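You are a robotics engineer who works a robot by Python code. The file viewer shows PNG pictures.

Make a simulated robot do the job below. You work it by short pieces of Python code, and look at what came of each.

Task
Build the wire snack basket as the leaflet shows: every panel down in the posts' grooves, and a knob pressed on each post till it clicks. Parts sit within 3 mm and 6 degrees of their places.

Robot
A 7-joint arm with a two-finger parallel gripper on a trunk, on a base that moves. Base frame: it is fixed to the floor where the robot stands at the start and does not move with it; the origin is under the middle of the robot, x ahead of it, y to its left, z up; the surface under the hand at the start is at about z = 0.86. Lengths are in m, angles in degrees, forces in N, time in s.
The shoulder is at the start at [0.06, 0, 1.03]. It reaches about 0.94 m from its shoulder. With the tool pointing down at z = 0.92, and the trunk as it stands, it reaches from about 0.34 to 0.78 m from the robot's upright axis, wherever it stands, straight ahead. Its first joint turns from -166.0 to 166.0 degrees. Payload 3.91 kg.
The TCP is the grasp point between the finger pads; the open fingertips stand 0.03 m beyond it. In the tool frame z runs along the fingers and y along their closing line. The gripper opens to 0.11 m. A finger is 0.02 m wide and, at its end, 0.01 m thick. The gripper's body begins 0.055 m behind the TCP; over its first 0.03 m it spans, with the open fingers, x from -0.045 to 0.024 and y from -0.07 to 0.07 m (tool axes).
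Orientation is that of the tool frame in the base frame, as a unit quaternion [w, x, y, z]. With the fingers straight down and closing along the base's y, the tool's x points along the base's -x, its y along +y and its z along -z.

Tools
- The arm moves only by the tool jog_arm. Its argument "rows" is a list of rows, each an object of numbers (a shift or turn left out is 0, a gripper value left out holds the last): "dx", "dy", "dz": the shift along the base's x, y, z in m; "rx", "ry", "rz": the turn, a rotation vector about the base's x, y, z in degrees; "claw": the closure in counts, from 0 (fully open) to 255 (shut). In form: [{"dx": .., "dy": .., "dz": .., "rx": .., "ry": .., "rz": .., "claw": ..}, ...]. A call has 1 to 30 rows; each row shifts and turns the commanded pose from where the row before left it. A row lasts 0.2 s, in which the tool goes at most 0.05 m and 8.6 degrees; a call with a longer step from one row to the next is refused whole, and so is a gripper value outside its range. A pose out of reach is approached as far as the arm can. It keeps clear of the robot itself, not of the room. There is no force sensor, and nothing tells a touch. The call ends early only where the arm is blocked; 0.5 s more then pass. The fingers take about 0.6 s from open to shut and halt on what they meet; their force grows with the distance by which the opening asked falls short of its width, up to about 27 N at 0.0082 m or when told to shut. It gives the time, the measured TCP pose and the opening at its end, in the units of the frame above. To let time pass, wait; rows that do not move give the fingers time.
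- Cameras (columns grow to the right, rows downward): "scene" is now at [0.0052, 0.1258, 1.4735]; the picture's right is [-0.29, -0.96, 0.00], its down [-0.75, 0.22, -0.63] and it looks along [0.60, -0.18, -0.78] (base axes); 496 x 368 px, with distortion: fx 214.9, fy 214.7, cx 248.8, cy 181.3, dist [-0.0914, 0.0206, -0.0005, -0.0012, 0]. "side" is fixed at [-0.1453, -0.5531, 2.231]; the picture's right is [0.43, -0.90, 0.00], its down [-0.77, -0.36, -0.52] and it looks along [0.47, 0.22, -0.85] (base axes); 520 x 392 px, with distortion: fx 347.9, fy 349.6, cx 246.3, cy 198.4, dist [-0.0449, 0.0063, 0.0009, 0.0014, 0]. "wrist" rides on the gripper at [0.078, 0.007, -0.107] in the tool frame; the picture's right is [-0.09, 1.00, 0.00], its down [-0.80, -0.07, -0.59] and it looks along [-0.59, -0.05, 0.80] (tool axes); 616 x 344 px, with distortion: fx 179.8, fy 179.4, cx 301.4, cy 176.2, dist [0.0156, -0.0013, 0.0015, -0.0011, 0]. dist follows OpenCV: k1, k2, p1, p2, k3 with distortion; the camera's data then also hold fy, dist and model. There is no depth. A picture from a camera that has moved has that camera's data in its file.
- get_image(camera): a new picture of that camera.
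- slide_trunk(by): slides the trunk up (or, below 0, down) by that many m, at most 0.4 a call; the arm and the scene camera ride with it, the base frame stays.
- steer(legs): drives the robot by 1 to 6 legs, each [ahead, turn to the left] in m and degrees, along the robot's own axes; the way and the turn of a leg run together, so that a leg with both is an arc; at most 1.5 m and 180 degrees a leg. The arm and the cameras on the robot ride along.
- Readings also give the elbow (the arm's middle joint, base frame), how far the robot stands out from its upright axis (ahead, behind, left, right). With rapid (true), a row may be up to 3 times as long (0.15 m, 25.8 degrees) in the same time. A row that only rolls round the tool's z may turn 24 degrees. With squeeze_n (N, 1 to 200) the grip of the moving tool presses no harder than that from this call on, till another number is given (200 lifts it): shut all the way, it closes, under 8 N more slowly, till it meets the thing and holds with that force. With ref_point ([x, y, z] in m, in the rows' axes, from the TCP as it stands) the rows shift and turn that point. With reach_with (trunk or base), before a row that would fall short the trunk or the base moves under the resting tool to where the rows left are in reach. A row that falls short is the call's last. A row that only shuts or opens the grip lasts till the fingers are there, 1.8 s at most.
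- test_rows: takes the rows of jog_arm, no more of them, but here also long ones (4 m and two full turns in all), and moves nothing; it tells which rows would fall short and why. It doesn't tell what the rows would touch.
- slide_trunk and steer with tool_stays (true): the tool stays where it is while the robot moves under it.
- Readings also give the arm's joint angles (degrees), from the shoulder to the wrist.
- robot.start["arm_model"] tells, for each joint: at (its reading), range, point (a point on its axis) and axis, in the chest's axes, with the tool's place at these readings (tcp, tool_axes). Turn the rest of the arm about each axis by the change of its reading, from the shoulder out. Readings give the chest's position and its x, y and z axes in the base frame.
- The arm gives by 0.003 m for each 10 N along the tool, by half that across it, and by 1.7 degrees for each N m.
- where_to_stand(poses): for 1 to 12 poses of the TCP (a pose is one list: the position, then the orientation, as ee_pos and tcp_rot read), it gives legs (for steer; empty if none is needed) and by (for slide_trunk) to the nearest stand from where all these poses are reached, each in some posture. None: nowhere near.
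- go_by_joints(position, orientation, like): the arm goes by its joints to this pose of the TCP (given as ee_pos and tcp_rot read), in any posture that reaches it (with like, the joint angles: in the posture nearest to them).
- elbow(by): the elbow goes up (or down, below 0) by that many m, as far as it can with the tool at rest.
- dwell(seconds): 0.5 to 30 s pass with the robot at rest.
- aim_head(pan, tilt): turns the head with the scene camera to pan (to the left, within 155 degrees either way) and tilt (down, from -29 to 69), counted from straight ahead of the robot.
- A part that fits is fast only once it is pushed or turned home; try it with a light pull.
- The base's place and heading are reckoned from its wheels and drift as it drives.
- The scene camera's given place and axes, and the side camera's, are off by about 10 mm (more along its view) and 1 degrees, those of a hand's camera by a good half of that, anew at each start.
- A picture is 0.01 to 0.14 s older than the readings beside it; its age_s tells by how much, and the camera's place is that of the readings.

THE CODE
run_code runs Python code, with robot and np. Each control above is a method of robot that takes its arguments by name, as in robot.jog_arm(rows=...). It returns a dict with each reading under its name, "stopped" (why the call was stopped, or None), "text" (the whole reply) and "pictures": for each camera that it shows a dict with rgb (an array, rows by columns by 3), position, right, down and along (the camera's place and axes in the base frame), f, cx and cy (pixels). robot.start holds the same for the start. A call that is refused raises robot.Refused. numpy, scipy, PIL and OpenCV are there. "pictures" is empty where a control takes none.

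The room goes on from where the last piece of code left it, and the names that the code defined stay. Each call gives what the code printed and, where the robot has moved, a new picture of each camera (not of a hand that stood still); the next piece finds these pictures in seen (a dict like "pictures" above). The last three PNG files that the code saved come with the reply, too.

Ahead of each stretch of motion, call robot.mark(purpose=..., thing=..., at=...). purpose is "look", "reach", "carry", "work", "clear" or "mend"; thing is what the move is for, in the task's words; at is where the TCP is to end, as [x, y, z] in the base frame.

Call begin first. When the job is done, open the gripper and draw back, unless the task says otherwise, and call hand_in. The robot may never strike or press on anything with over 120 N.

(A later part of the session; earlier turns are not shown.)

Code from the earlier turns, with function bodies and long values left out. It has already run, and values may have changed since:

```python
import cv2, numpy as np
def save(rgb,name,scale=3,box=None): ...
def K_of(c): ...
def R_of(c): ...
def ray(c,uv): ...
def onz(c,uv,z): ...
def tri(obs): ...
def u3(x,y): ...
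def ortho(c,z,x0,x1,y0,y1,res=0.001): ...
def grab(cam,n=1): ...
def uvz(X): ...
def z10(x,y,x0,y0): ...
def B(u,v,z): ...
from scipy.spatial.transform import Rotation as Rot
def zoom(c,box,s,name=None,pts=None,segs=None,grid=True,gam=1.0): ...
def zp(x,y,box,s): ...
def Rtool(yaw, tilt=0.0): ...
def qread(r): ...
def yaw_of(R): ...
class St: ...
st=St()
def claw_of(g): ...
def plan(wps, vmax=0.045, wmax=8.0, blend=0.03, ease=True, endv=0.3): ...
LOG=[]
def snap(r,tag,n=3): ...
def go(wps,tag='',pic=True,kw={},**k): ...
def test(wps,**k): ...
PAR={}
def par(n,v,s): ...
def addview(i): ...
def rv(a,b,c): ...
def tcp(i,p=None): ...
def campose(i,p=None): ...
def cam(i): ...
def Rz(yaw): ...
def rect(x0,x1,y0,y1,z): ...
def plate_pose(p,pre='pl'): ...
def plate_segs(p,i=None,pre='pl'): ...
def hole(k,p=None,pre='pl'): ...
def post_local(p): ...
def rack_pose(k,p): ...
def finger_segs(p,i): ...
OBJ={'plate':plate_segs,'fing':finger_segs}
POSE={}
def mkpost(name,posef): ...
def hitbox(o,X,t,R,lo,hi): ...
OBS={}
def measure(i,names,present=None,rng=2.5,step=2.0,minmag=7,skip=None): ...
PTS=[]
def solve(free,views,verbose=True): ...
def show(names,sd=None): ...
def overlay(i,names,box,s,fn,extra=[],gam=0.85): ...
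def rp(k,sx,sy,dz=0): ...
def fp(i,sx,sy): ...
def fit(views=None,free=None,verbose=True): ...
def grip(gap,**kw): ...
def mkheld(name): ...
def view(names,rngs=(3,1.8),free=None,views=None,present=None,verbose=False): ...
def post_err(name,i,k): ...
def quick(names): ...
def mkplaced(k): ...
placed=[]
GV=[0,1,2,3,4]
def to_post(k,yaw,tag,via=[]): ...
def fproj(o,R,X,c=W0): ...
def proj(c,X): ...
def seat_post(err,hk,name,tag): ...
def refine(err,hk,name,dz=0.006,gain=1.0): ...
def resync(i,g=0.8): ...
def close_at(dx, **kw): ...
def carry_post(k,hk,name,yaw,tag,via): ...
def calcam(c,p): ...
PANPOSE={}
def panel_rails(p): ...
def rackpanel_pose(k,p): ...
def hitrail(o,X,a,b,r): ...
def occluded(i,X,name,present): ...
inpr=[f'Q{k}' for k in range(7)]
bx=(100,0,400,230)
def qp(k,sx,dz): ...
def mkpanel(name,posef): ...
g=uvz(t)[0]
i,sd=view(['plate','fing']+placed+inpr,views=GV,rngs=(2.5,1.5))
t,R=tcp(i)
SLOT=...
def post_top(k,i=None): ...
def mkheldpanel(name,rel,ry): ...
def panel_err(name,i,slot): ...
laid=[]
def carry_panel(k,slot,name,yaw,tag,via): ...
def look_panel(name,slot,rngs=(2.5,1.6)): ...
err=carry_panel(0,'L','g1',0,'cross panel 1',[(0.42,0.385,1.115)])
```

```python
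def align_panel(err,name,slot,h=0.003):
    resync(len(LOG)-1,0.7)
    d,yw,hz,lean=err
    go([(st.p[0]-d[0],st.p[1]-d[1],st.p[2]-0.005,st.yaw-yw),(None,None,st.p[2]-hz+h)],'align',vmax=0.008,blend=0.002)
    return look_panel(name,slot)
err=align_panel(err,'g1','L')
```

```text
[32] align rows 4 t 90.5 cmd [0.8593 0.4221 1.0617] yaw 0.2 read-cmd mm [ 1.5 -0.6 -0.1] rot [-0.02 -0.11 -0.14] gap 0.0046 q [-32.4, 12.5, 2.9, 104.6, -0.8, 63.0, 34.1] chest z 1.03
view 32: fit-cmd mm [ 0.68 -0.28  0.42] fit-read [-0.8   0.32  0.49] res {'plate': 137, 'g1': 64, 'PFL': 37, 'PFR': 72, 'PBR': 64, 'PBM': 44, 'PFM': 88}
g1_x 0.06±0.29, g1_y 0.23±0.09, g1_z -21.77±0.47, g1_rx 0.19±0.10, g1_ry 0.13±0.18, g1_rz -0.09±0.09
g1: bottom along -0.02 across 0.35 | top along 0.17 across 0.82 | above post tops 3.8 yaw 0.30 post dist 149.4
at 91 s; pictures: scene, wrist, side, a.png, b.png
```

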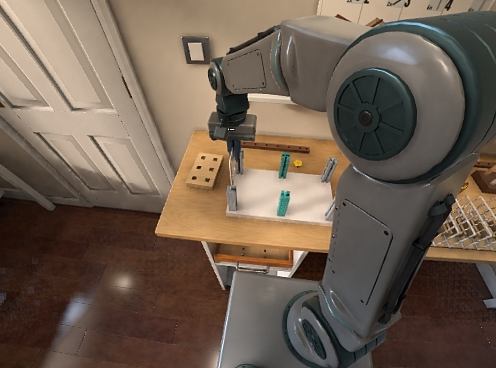

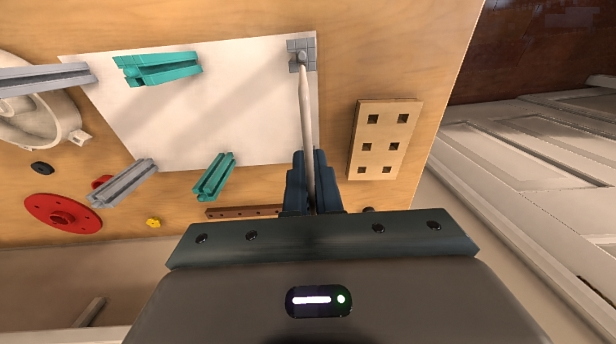

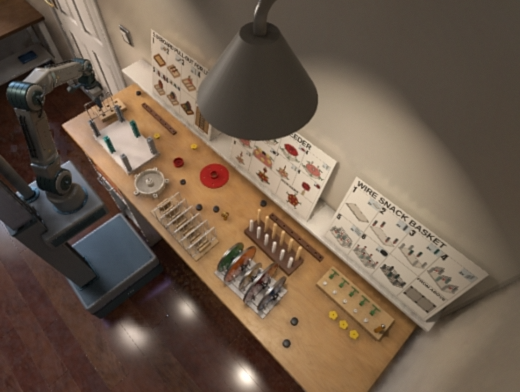

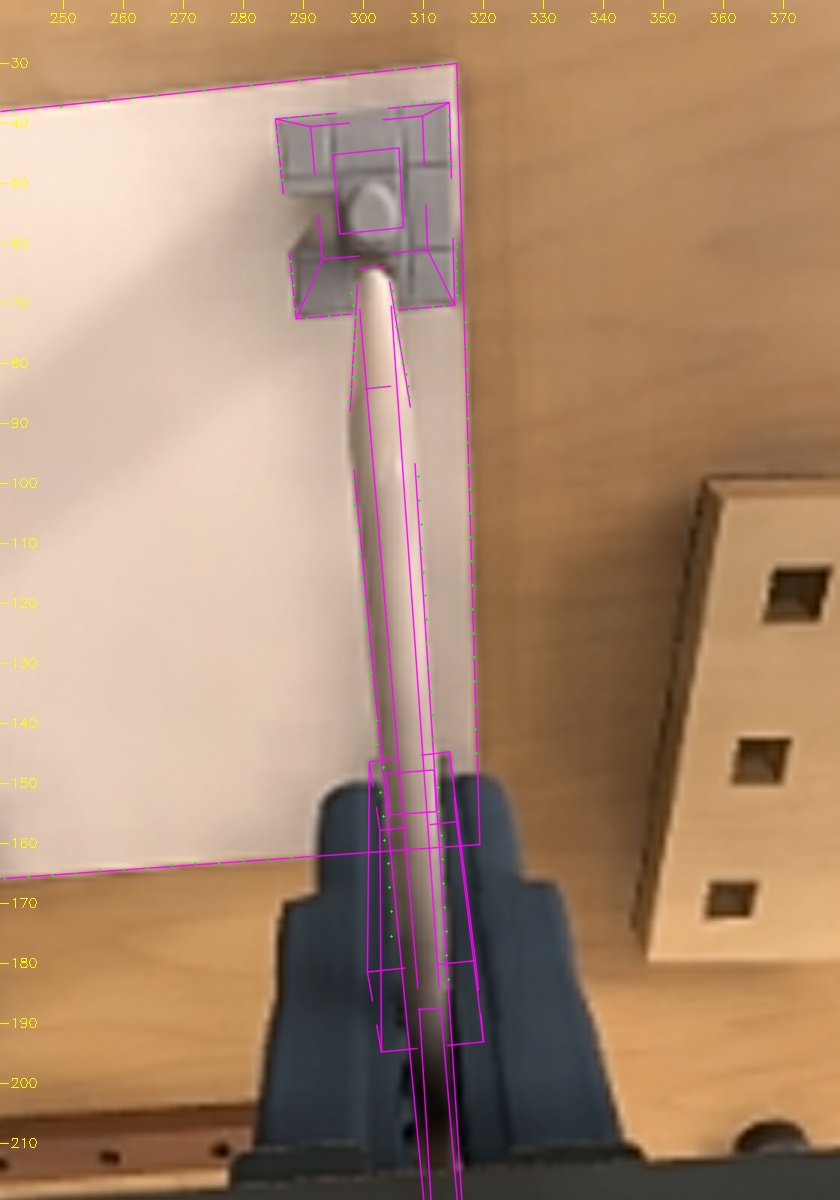

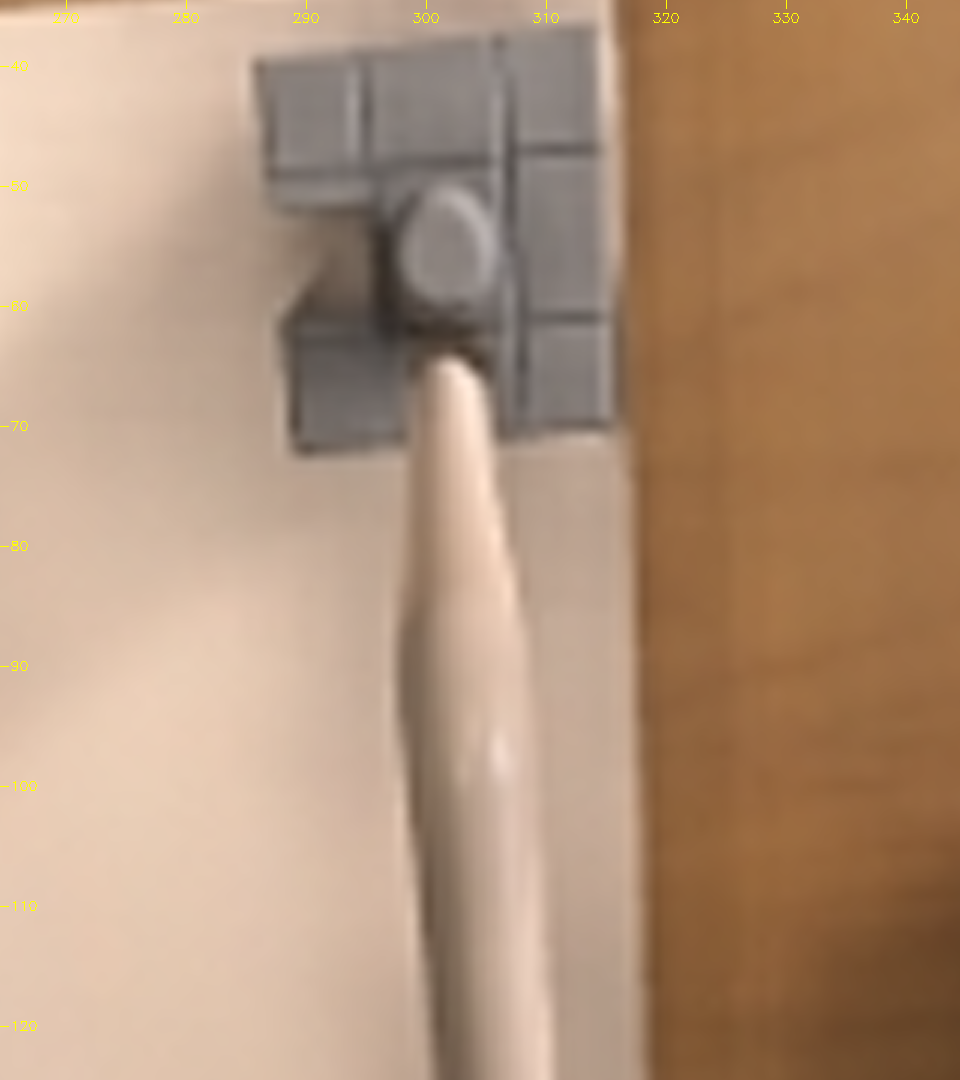

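```python
def held_shift(i,j):
    # how far the held panel's near end has moved in the hand between two views (px)
    a=LOG[i]['cam']['rgb'][70:140,298:310].astype(float);b=LOG[j]['cam']['rgb'][70:140,298:310].astype(float)
    return np.abs(a-b).mean()
def insert_panel(err,name,slot,tag):
    d,yw,hz,lean=err; i0=len(LOG)-1; resync(i0,0.7)
    z0=st.p[2]-hz; u,v=st.p[0]-d[0],st.p[1]-d[1]
    r=go([(u,v,z0+hz*0.4,st.yaw-yw*0.6),(None,None,z0-0.010)],'enter',pic=False,vmax=0.006,blend=0.001)
    e=snap(r,'entered');i=quick(['plate']+placed+[name]);dz=tcp(i)[0][2]-st.p[2]
    rot=np.linalg.norm(Rot.from_matrix(tcp(i)[1]@tcp(i0)[1].T).as_rotvec(degrees=True)[:2])
    ob=OBS[(i,name)];S=OBJ[name](PAR,i)[ob['si']];res=((fproj(*campose(i),S[:,0]+(S[:,1]-S[:,0])*ob['t'][:,None])-ob['px'])*ob['n']).sum(1)
    tipres=res[ob['si']==10];print('rot',round(rot,2),'tip res',tipres,'side res',[np.round(np.median(res[ob['si']==j]),2) for j in(4,5) if (ob['si']==j).any()])
    if dz>0.0022 or rot>0.8 or r['stopped'] or (len(tipres) and abs(tipres[0])>1.5):
        overlay(i,['plate',name]+placed,(240,20,380,220),6,'a.png');zoom(cam(i),(265,25,345,125),12,'b.png');print('CHECK');return False
    return lower_panel(z0,u-lean[0]*0.8,v-lean[1]*0.8,name,slot)
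def lower_panel(z0,u,v,name,slot):
    zb=z0-PAR['po_h']
    r=go([(u,v,zb+0.008),(None,None,zb-0.0005)],'down',pic=False,vmax=0.018,blend=0.001,endv=0.2)
    e=snap(r,'down');i=quick(['plate']+placed+[name]);e2=panel_err(name,i,slot);print('bottom above plate mm',round((e2[2]+PAR['po_h'])*1000,1))
    overlay(i,['plate',name]+placed,(200,0,420,220),5,'a.png')
    return e2[2]+PAR['po_h']<0.0045 and not r['stopped']
ok=insert_panel(err,'g1','L','cross panel 1');print(ok)
zoom(grab('scene',3),(195,125,285,235),10,'b.png',gam=0.8)
```

```text
[33] enter rows 4 t 91.5 cmd [0.8594 0.422  1.0481] yaw -0.0 read-cmd mm [ 0.3 -0.1  0.2] rot [-0.02 -0.11  0.05] gap 0.0046 q [-32.3, 13.2, 2.9, 106.0, -0.8, 60.8, 34.1] chest z 1.03
view 33: fit-cmd mm [ 0.29 -0.13  0.37] fit-read [-0.01 -0.    0.2 ] res {'plate': 137, 'PFL': 41, 'PFR': 65, 'PBR': 68, 'PBM': 46, 'PFM': 98, 'g1': 64}
   z fit 1.0485
rot 0.04 tip res [] side res [np.float64(0.13), np.float64(-0.26)]
[34] down rows 7 t 93.2 cmd [0.859  0.4218 0.9553] yaw -0.0 read-cmd mm [-1.7 -1.7  2.5] rot [0.   0.   0.05] gap 0.0046 q [-32.3, 20.0, 2.9, 113.1, -1.4, 46.9, 34.5] chest z 1.0299
view 34: fit-cmd mm [-0.78 -0.64  2.75] fit-read [0.94 1.09 0.25] res {'plate': 151, 'PFL': 80, 'PBR': 92, 'PBM': 17, 'PFM': 125, 'g1': 37}
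   z fit 0.9580
g1: bottom along -0.72 across -1.25 | top along -0.52 across -0.93 | above post tops -100.2 yaw 0.25 post dist 149.4
bottom above plate mm 2.1
True
at 93 s; pictures: scene, wrist, side, a.png, b.png
```

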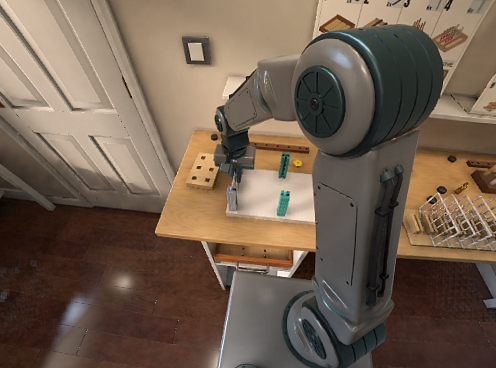

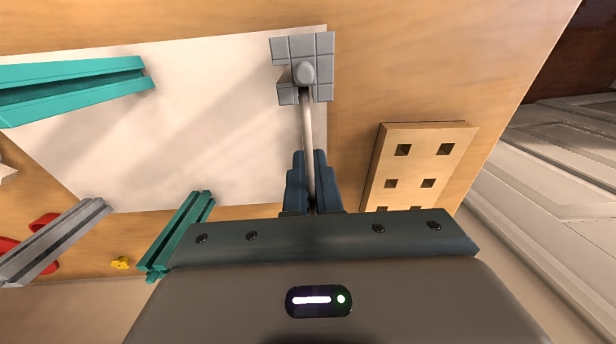

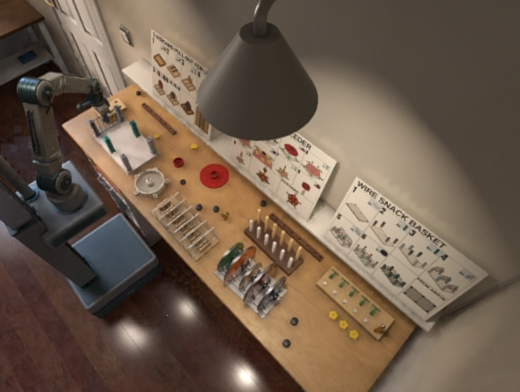

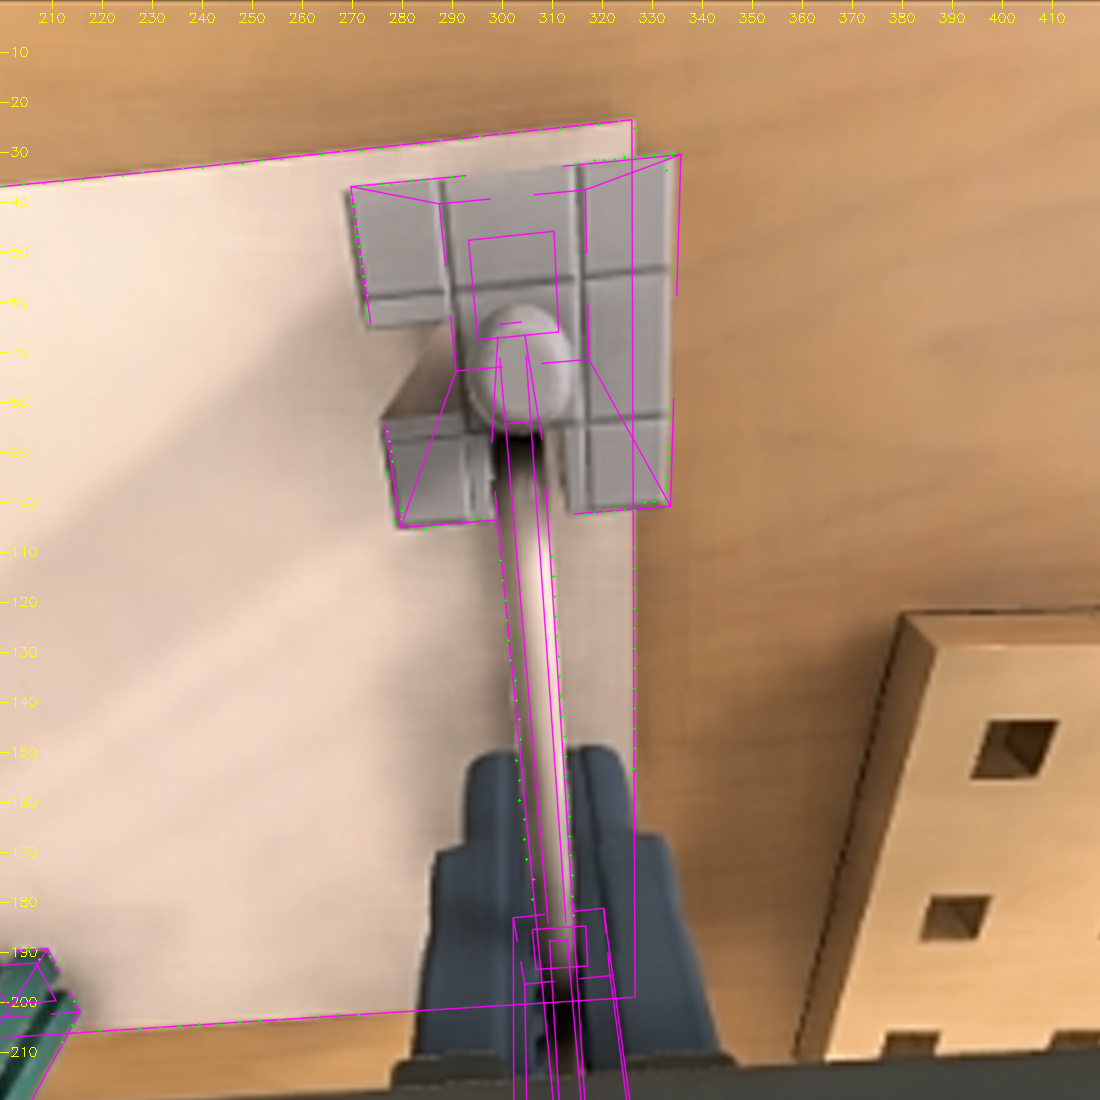

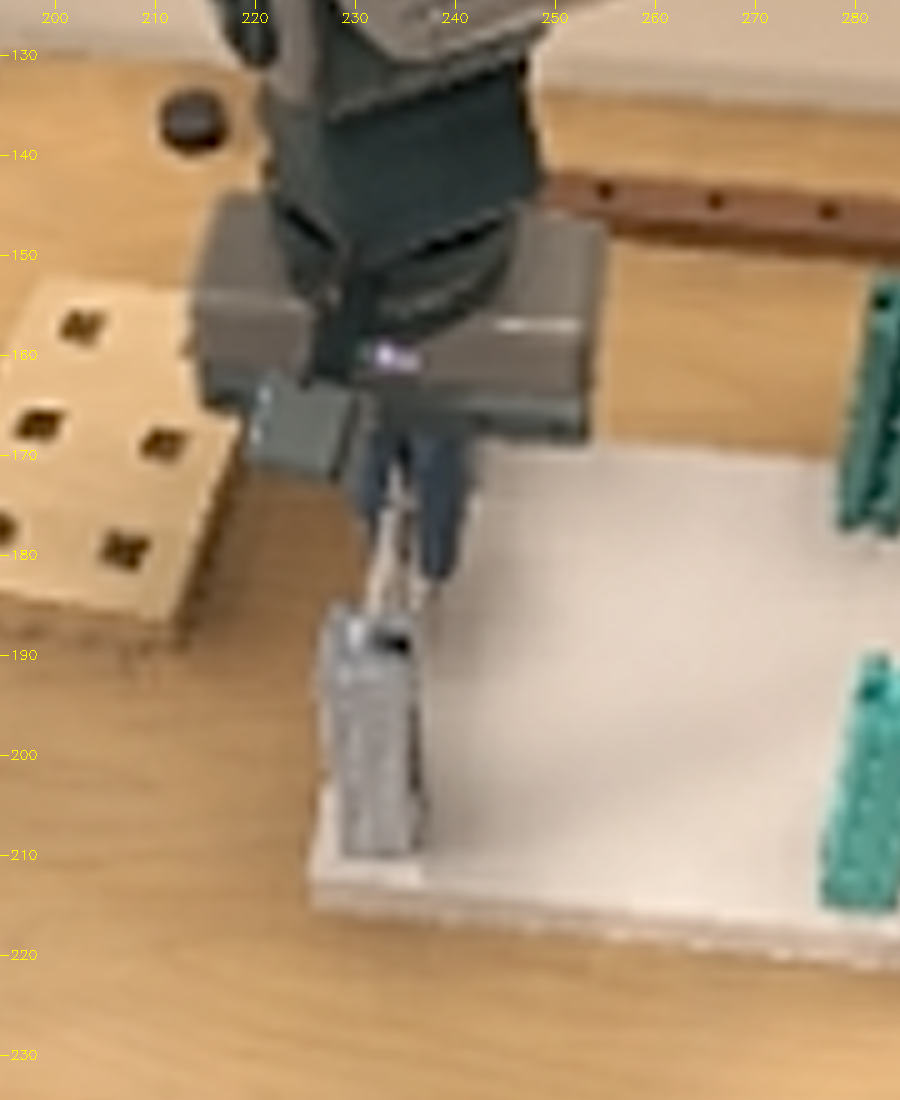

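```python
def mklaid(slot):
    n='L'+slot+'x'
    for a,v,s in(('dx',0,0.001),('dy',0,0.001),('dz',0.002,0.002),('rx',0,0.7),('ry',0,0.7),('rz',0,0.7)): par(n+'_'+a,v,s)
    def posef(p,i):
        pre=LOG[i].get('pre','pl') if i is not None else 'pl'
        a,b=[hole(k,p,pre) for k in SLOT[slot]];ax=(b-a)/np.linalg.norm(b-a);R0=np.stack([ax,np.cross([0,0,1],ax),[0,0,1]],1)
        R=R0@rv(p[n+'_rx'],p[n+'_ry'],p[n+'_rz'])
        return (a+b)/2+R0@np.array([p[n+'_dx'],p[n+'_dy'],p[n+'_dz']+p['pa_r']+p['pa_H']]),R
    mkpanel(n,posef);laid.append(n)
def let_go_panel(slot,tag):
    robot.mark(purpose='clear',thing=tag,at=B(st.p[0],st.p[1],1.05).tolist())
    grip(0.024);mklaid(slot)
def to_panel(k,tag,via=[]):
    g=uvz(rackpanel_pose(k,PAR)[0])[0];yw=PAR[f'Q{k}_y'] if k<3 else 0.65
    robot.mark(purpose='reach',thing=tag,at=B(g[0],g[1],g[2]-0.02).tolist())
    wps=[(None,None,1.058)]+via+[(g[0]+0.015,g[1],1.05,yw,0.024),(g[0],g[1],1.0),(g[0],g[1],g[2]-0.02)]
    rows,T=plan(wps,blend=0.025); tx=robot.test_rows(rows=rows[:30])['text']
    if 'every row' not in tx: print(tx); return
    go(wps,'at '+tag,blend=0.025)
    GV.append(len(LOG)-1)
    i,sd=view(['fing']+inpr,views=GV,rngs=(3,1.5))
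    show(['pa_L','pa_H','pa_r','pr_z','pa_c']+[f'Q{k}_'+a for a in 'uvyl'],sd)
    t,R=tcp(i);print('panel top in tool mm',1000*(rackpanel_pose(k,PAR)[0]-t)@R,'yaw diff',PAR[f'Q{k}_y']-yaw_of(Rot.from_matrix(R)))
    overlay(i,inpr[:3]+['fing'],(170,30,380,230),5,'a.png')
let_go_panel('L','cross panel 1')
to_panel(1,'cross panel 2')
```

```text
grip 0.0245 None t 93.8 read-cmd [-2.1 -1.  -0.3]
[35] at cross panel 2 rows 20 t 98.2 cmd [0.2299 0.3537 0.9438] yaw 0.6 read-cmd mm [ 0.3 -0.4 -0.9] rot [-0.04 -0.23 -0.1 ] gap 0.0245 q [26.4, 29.4, -30.5, 105.5, 18.9, 50.0, -67.9] chest z 1.0287
view 35: fit-cmd mm [-0.15  0.11 -1.3 ] fit-read [-0.41  0.54 -0.38] res {'fing': 26, 'Q1': 70, 'Q2': 96, 'Q3': 119, 'Q4': 175, 'Q5': 96, 'Q6': 93}
pa_L 134.11±0.19, pa_H 94.51±0.19, pa_r 2.33±0.01, pr_z 869.44±0.46, pa_c 5.01±0.29, Q1_u 229.91±0.30, Q1_v 353.53±0.32, Q1_y 0.55±0.09, Q1_l -0.08±0.08
panel top in tool mm [  0.2516   0.2155 -21.4307] yaw diff 0.012609211029478984
at 98 s; pictures: scene, wrist, side, a.png
```

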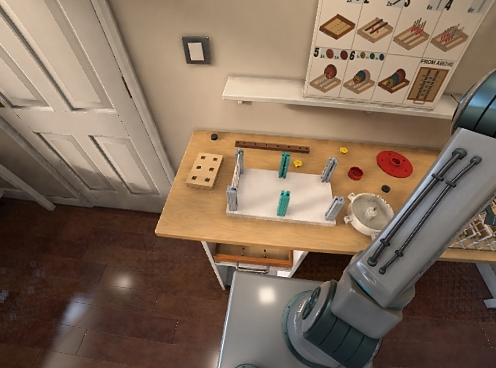

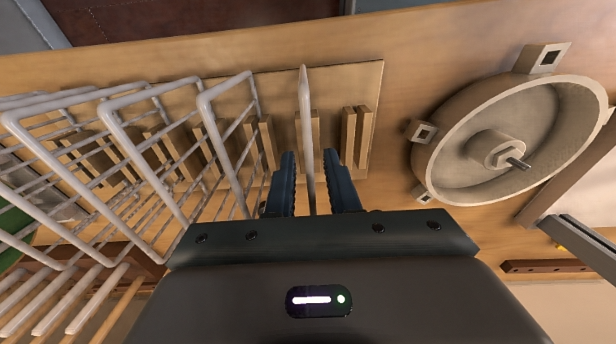

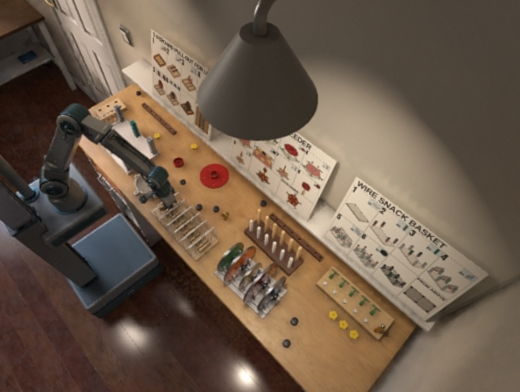

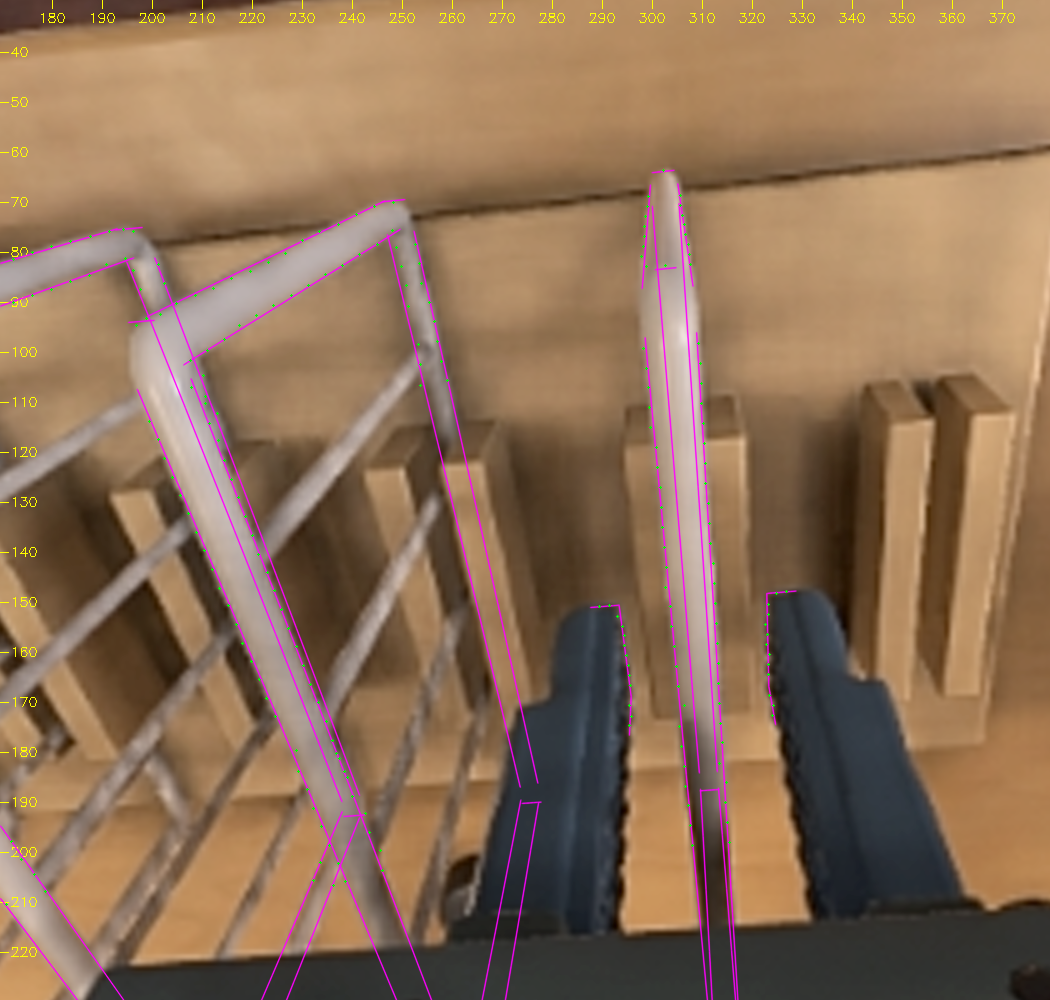

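```python
err=carry_panel(1,'M','g2',0,'cross panel 2',[(0.40,0.385,1.115)])
```

```text
grip 0.0042 None
[36] over M rows 16 t 102.3 cmd [0.7093 0.4216 1.0765] yaw -0.1 read-cmd mm [ 1.6 -1.1 -0.9] rot [0.   0.   0.24] gap 0.0042 q [-18.1, 2.7, -2.1, 114.4, 0.2, 62.8, 14.5] chest z 1.0287
view 36: fit-cmd mm [ 1.19 -0.77 -0.44] fit-read [-0.4   0.32  0.44] res {'plate': 136, 'g2': 63, 'PFL': 78, 'PFR': 79, 'PBR': 53, 'PBL': 44, 'PBM': 4, 'PFM': 34}
g2_x 0.48±0.35, g2_y 0.13±0.10, g2_z -21.94±0.48, g2_rx -0.45±0.13, g2_ry 0.12±0.21, g2_rz -0.02±0.11
g2: bottom along -1.42 across 1.95 | top along -1.26 across 1.18 | above post tops 18.2 yaw 0.23 post dist 150.1
at 102 s; pictures: scene, wrist, side, a.png, b.png
```

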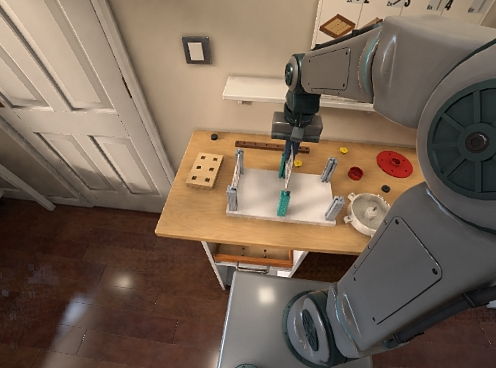

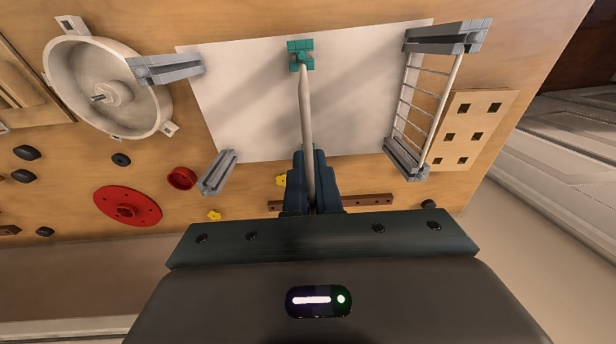

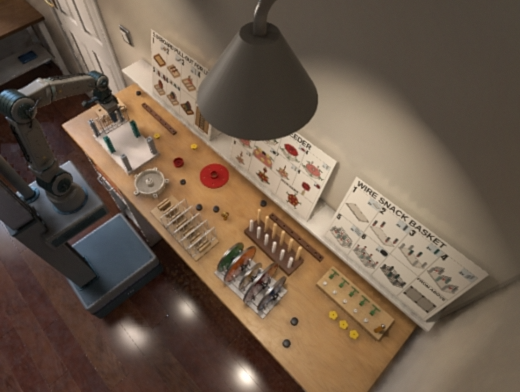

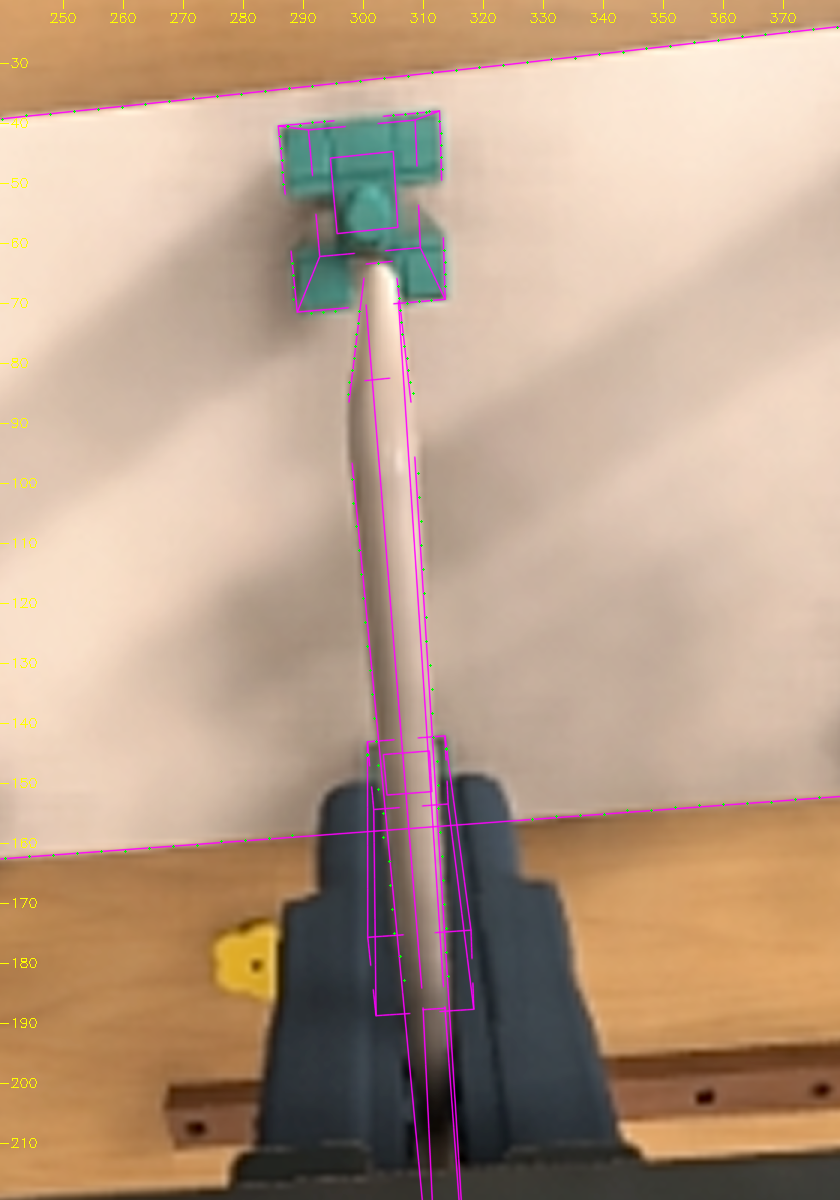

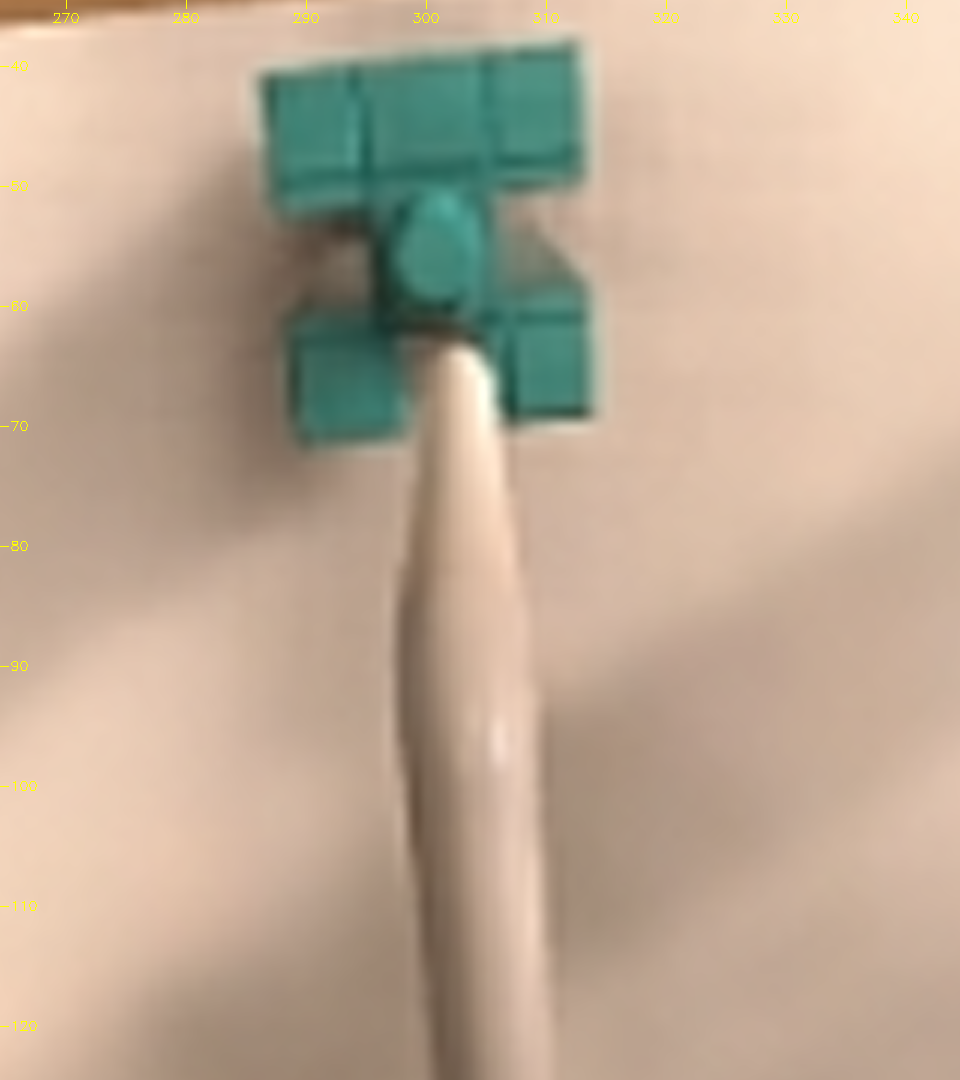

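```python
def put_panel(err,name,slot,tag):
    err=align_panel(err,name,slot)
    if np.abs(err[0][:2]).max()>0.0011 or abs(err[1])>0.7: print('not aligned'); return False,err
    return insert_panel(err,name,slot,tag),err
ok,err=put_panel(err,'g2','M','cross panel 2');print(ok)
if ok:
    let_go_panel('M','cross panel 2'); import shutil; shutil.copy('a.png','c.png'); to_panel(2,'cross panel 3')
```

```text
[37] align rows 4 t 103.5 cmd [0.7082 0.4225 1.0609] yaw -0.3 read-cmd mm [-0.5  0.5  1. ] rot [-0.09  0.13  0.03] gap 0.0042 q [-17.8, 3.7, -2.3, 115.8, 0.2, 60.3, 14.4] chest z 1.0287
view 37: fit-cmd mm [-0.95  0.03  0.45] fit-read [-0.41 -0.43 -0.52] res {'plate': 144, 'g2': 65, 'PFL': 89, 'PFR': 76, 'PBR': 47, 'PBL': 49, 'PBM': 1, 'PFM': 34}
g2_x 0.45±0.31, g2_y 0.15±0.08, g2_z -22.40±0.46, g2_rx -0.39±0.09, g2_ry 0.12±0.19, g2_rz -0.02±0.09
g2: bottom along 0.32 across -1.44 | top along 0.42 across -2.10 | above post tops 4.1 yaw -0.26 post dist 150.1
not aligned
False
at 104 s; pictures: scene, wrist, side, a.png, b.png
```

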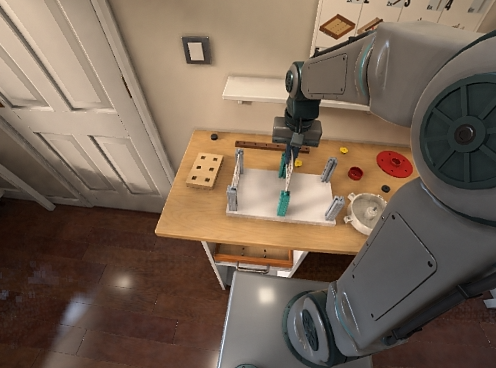

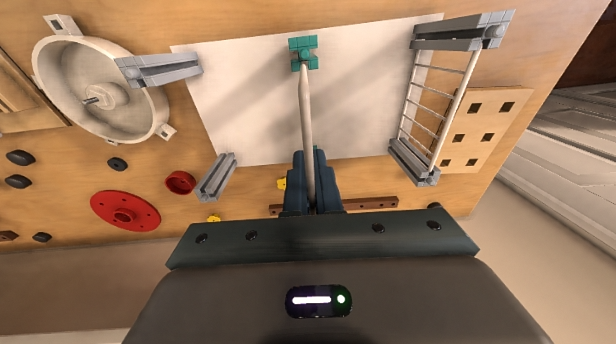

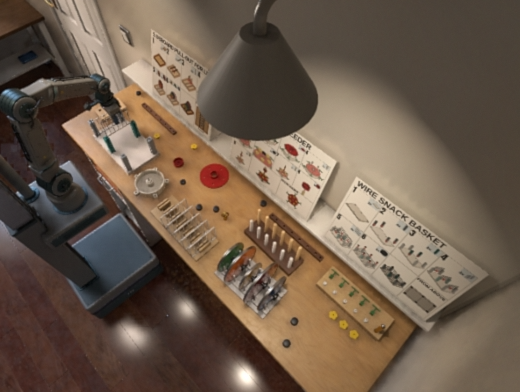

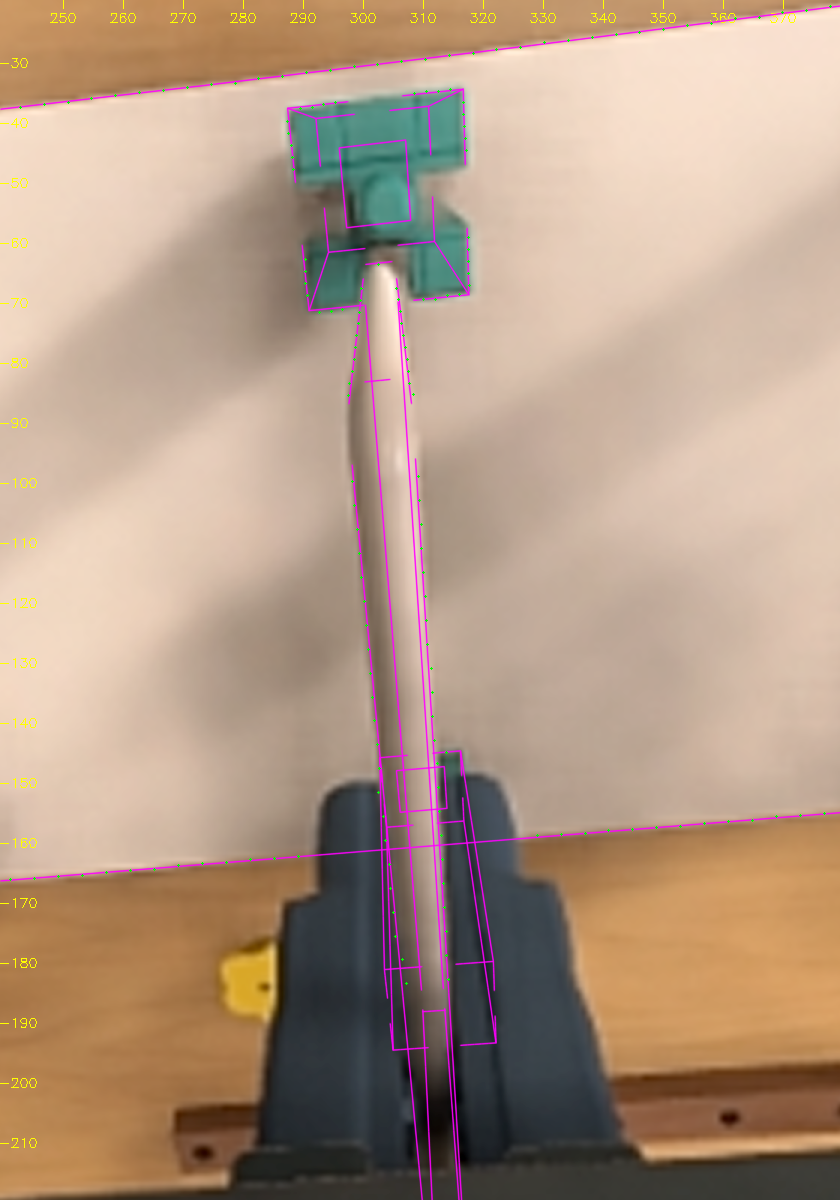

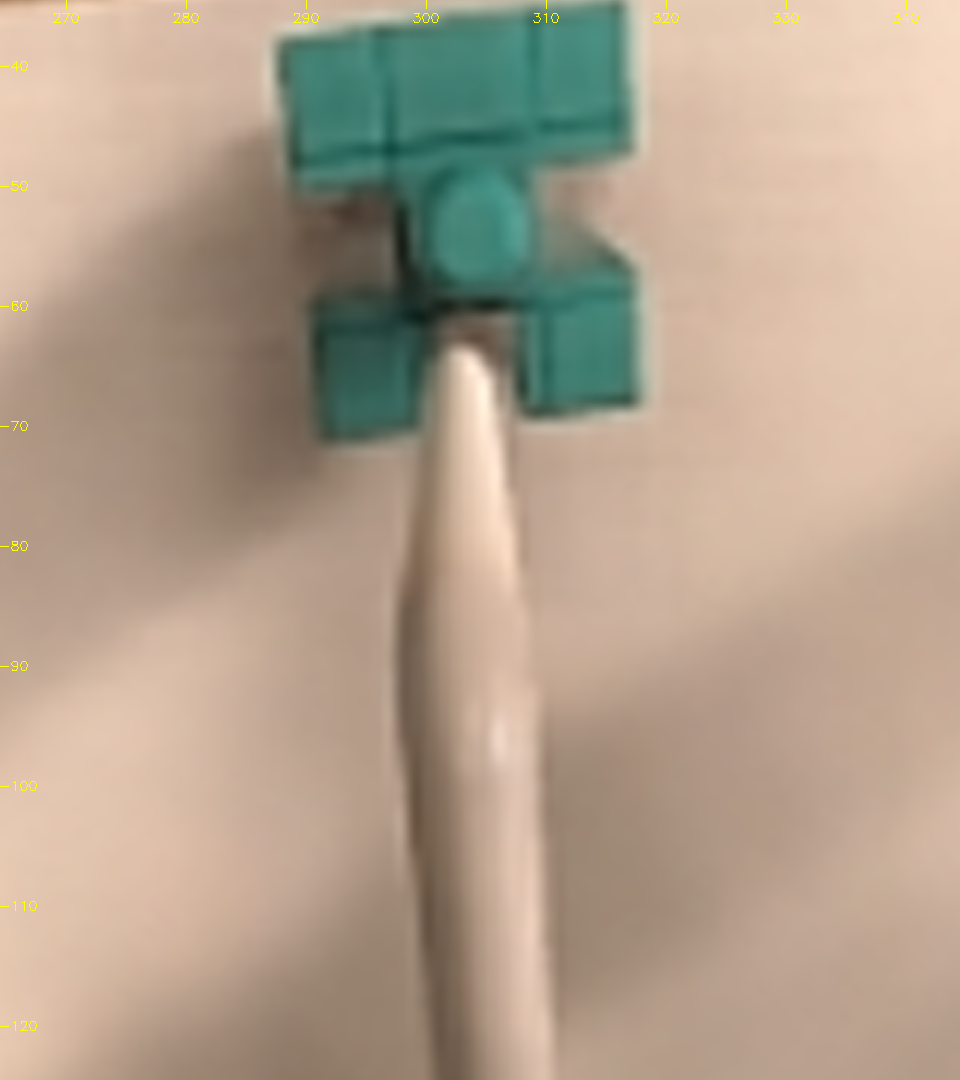

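```python
err=(err[0]*np.array([0.85,0.85,1]),)+err[1:]
ok=insert_panel(err,'g2','M','cross panel 2');print(ok)
if ok:
    let_go_panel('M','cross panel 2'); import shutil; shutil.copy('a.png','c.png'); to_panel(2,'cross panel 3')
```

```text
[38] enter rows 4 t 104.8 cmd [0.7088 0.4223 1.0471] yaw -0.2 read-cmd mm [-2.  -0.8  0.3] rot [-0.09  0.13 -0.13] gap 0.0042 q [-17.8, 4.5, -2.2, 117.3, 0.3, 58.1, 14.5] chest z 1.0286
view 38: fit-cmd mm [-0.84 -0.43  1.01] fit-read [1.15 0.35 0.72] res {'plate': 142, 'PFL': 97, 'PFR': 96, 'PBR': 49, 'PBL': 57, 'PFM': 39, 'g2': 63}
   z fit 1.0481
rot 0.06 tip res [] side res [np.float64(0.08), np.float64(-0.14)]
[39] down rows 7 t 106.5 cmd [0.7093 0.4222 0.9543] yaw -0.2 read-cmd mm [-0.1 -0.5  2. ] rot [-0.09  0.13 -0.13] gap 0.0042 q [-20.9, 12.7, -5.5, 124.5, 1.8, 42.7, 13.3] chest z 1.0297
view 39: fit-cmd mm [-0.06  0.13  2.39] fit-read [0.01 0.59 0.44] res {'plate': 163, 'PFL': 68, 'PFR': 89, 'PBR': 18, 'PBL': 26, 'PFM': 90, 'g2': 36}
   z fit 0.9567
g2: bottom along 0.12 across 0.59 | top along 0.18 across -0.14 | above post tops -100.5 yaw -0.24 post dist 150.1
bottom above plate mm 1.8
True
grip 0.0241 None t 107.1 read-cmd [-0.3 -0.5 -0.8]
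[40] at cross panel 3 rows 18 t 111.3 cmd [0.1828 0.3543 0.9435] yaw 0.6 read-cmd mm [-0.1 -0.3  0.7] rot [-0.09  0.13 -0.29] gap 0.0241 q [32.2, 34.1, -29.2, 97.0, 20.0, 54.1, -70.6] chest z 1.0287
view 40: fit-cmd mm [-1.    0.18 -0.13] fit-read [-0.86  0.45 -0.8 ] res {'fing': 26, 'Q2': 72, 'Q3': 98, 'Q4': 110, 'Q5': 173, 'Q6': 98}
pa_L 134.09±0.18, pa_H 94.46±0.18, pa_r 2.36±0.01, pr_z 869.23±0.43, pa_c 5.03±0.28, Q2_u 182.94±0.29, Q2_v 354.17±0.31, Q2_y 0.59±0.06, Q2_l -0.07±0.07
panel top in tool mm [  0.2329   1.2262 -20.2997] yaw diff 0.4770992369557119
at 111 s; pictures: scene, wrist, side, c.png, a.png
```

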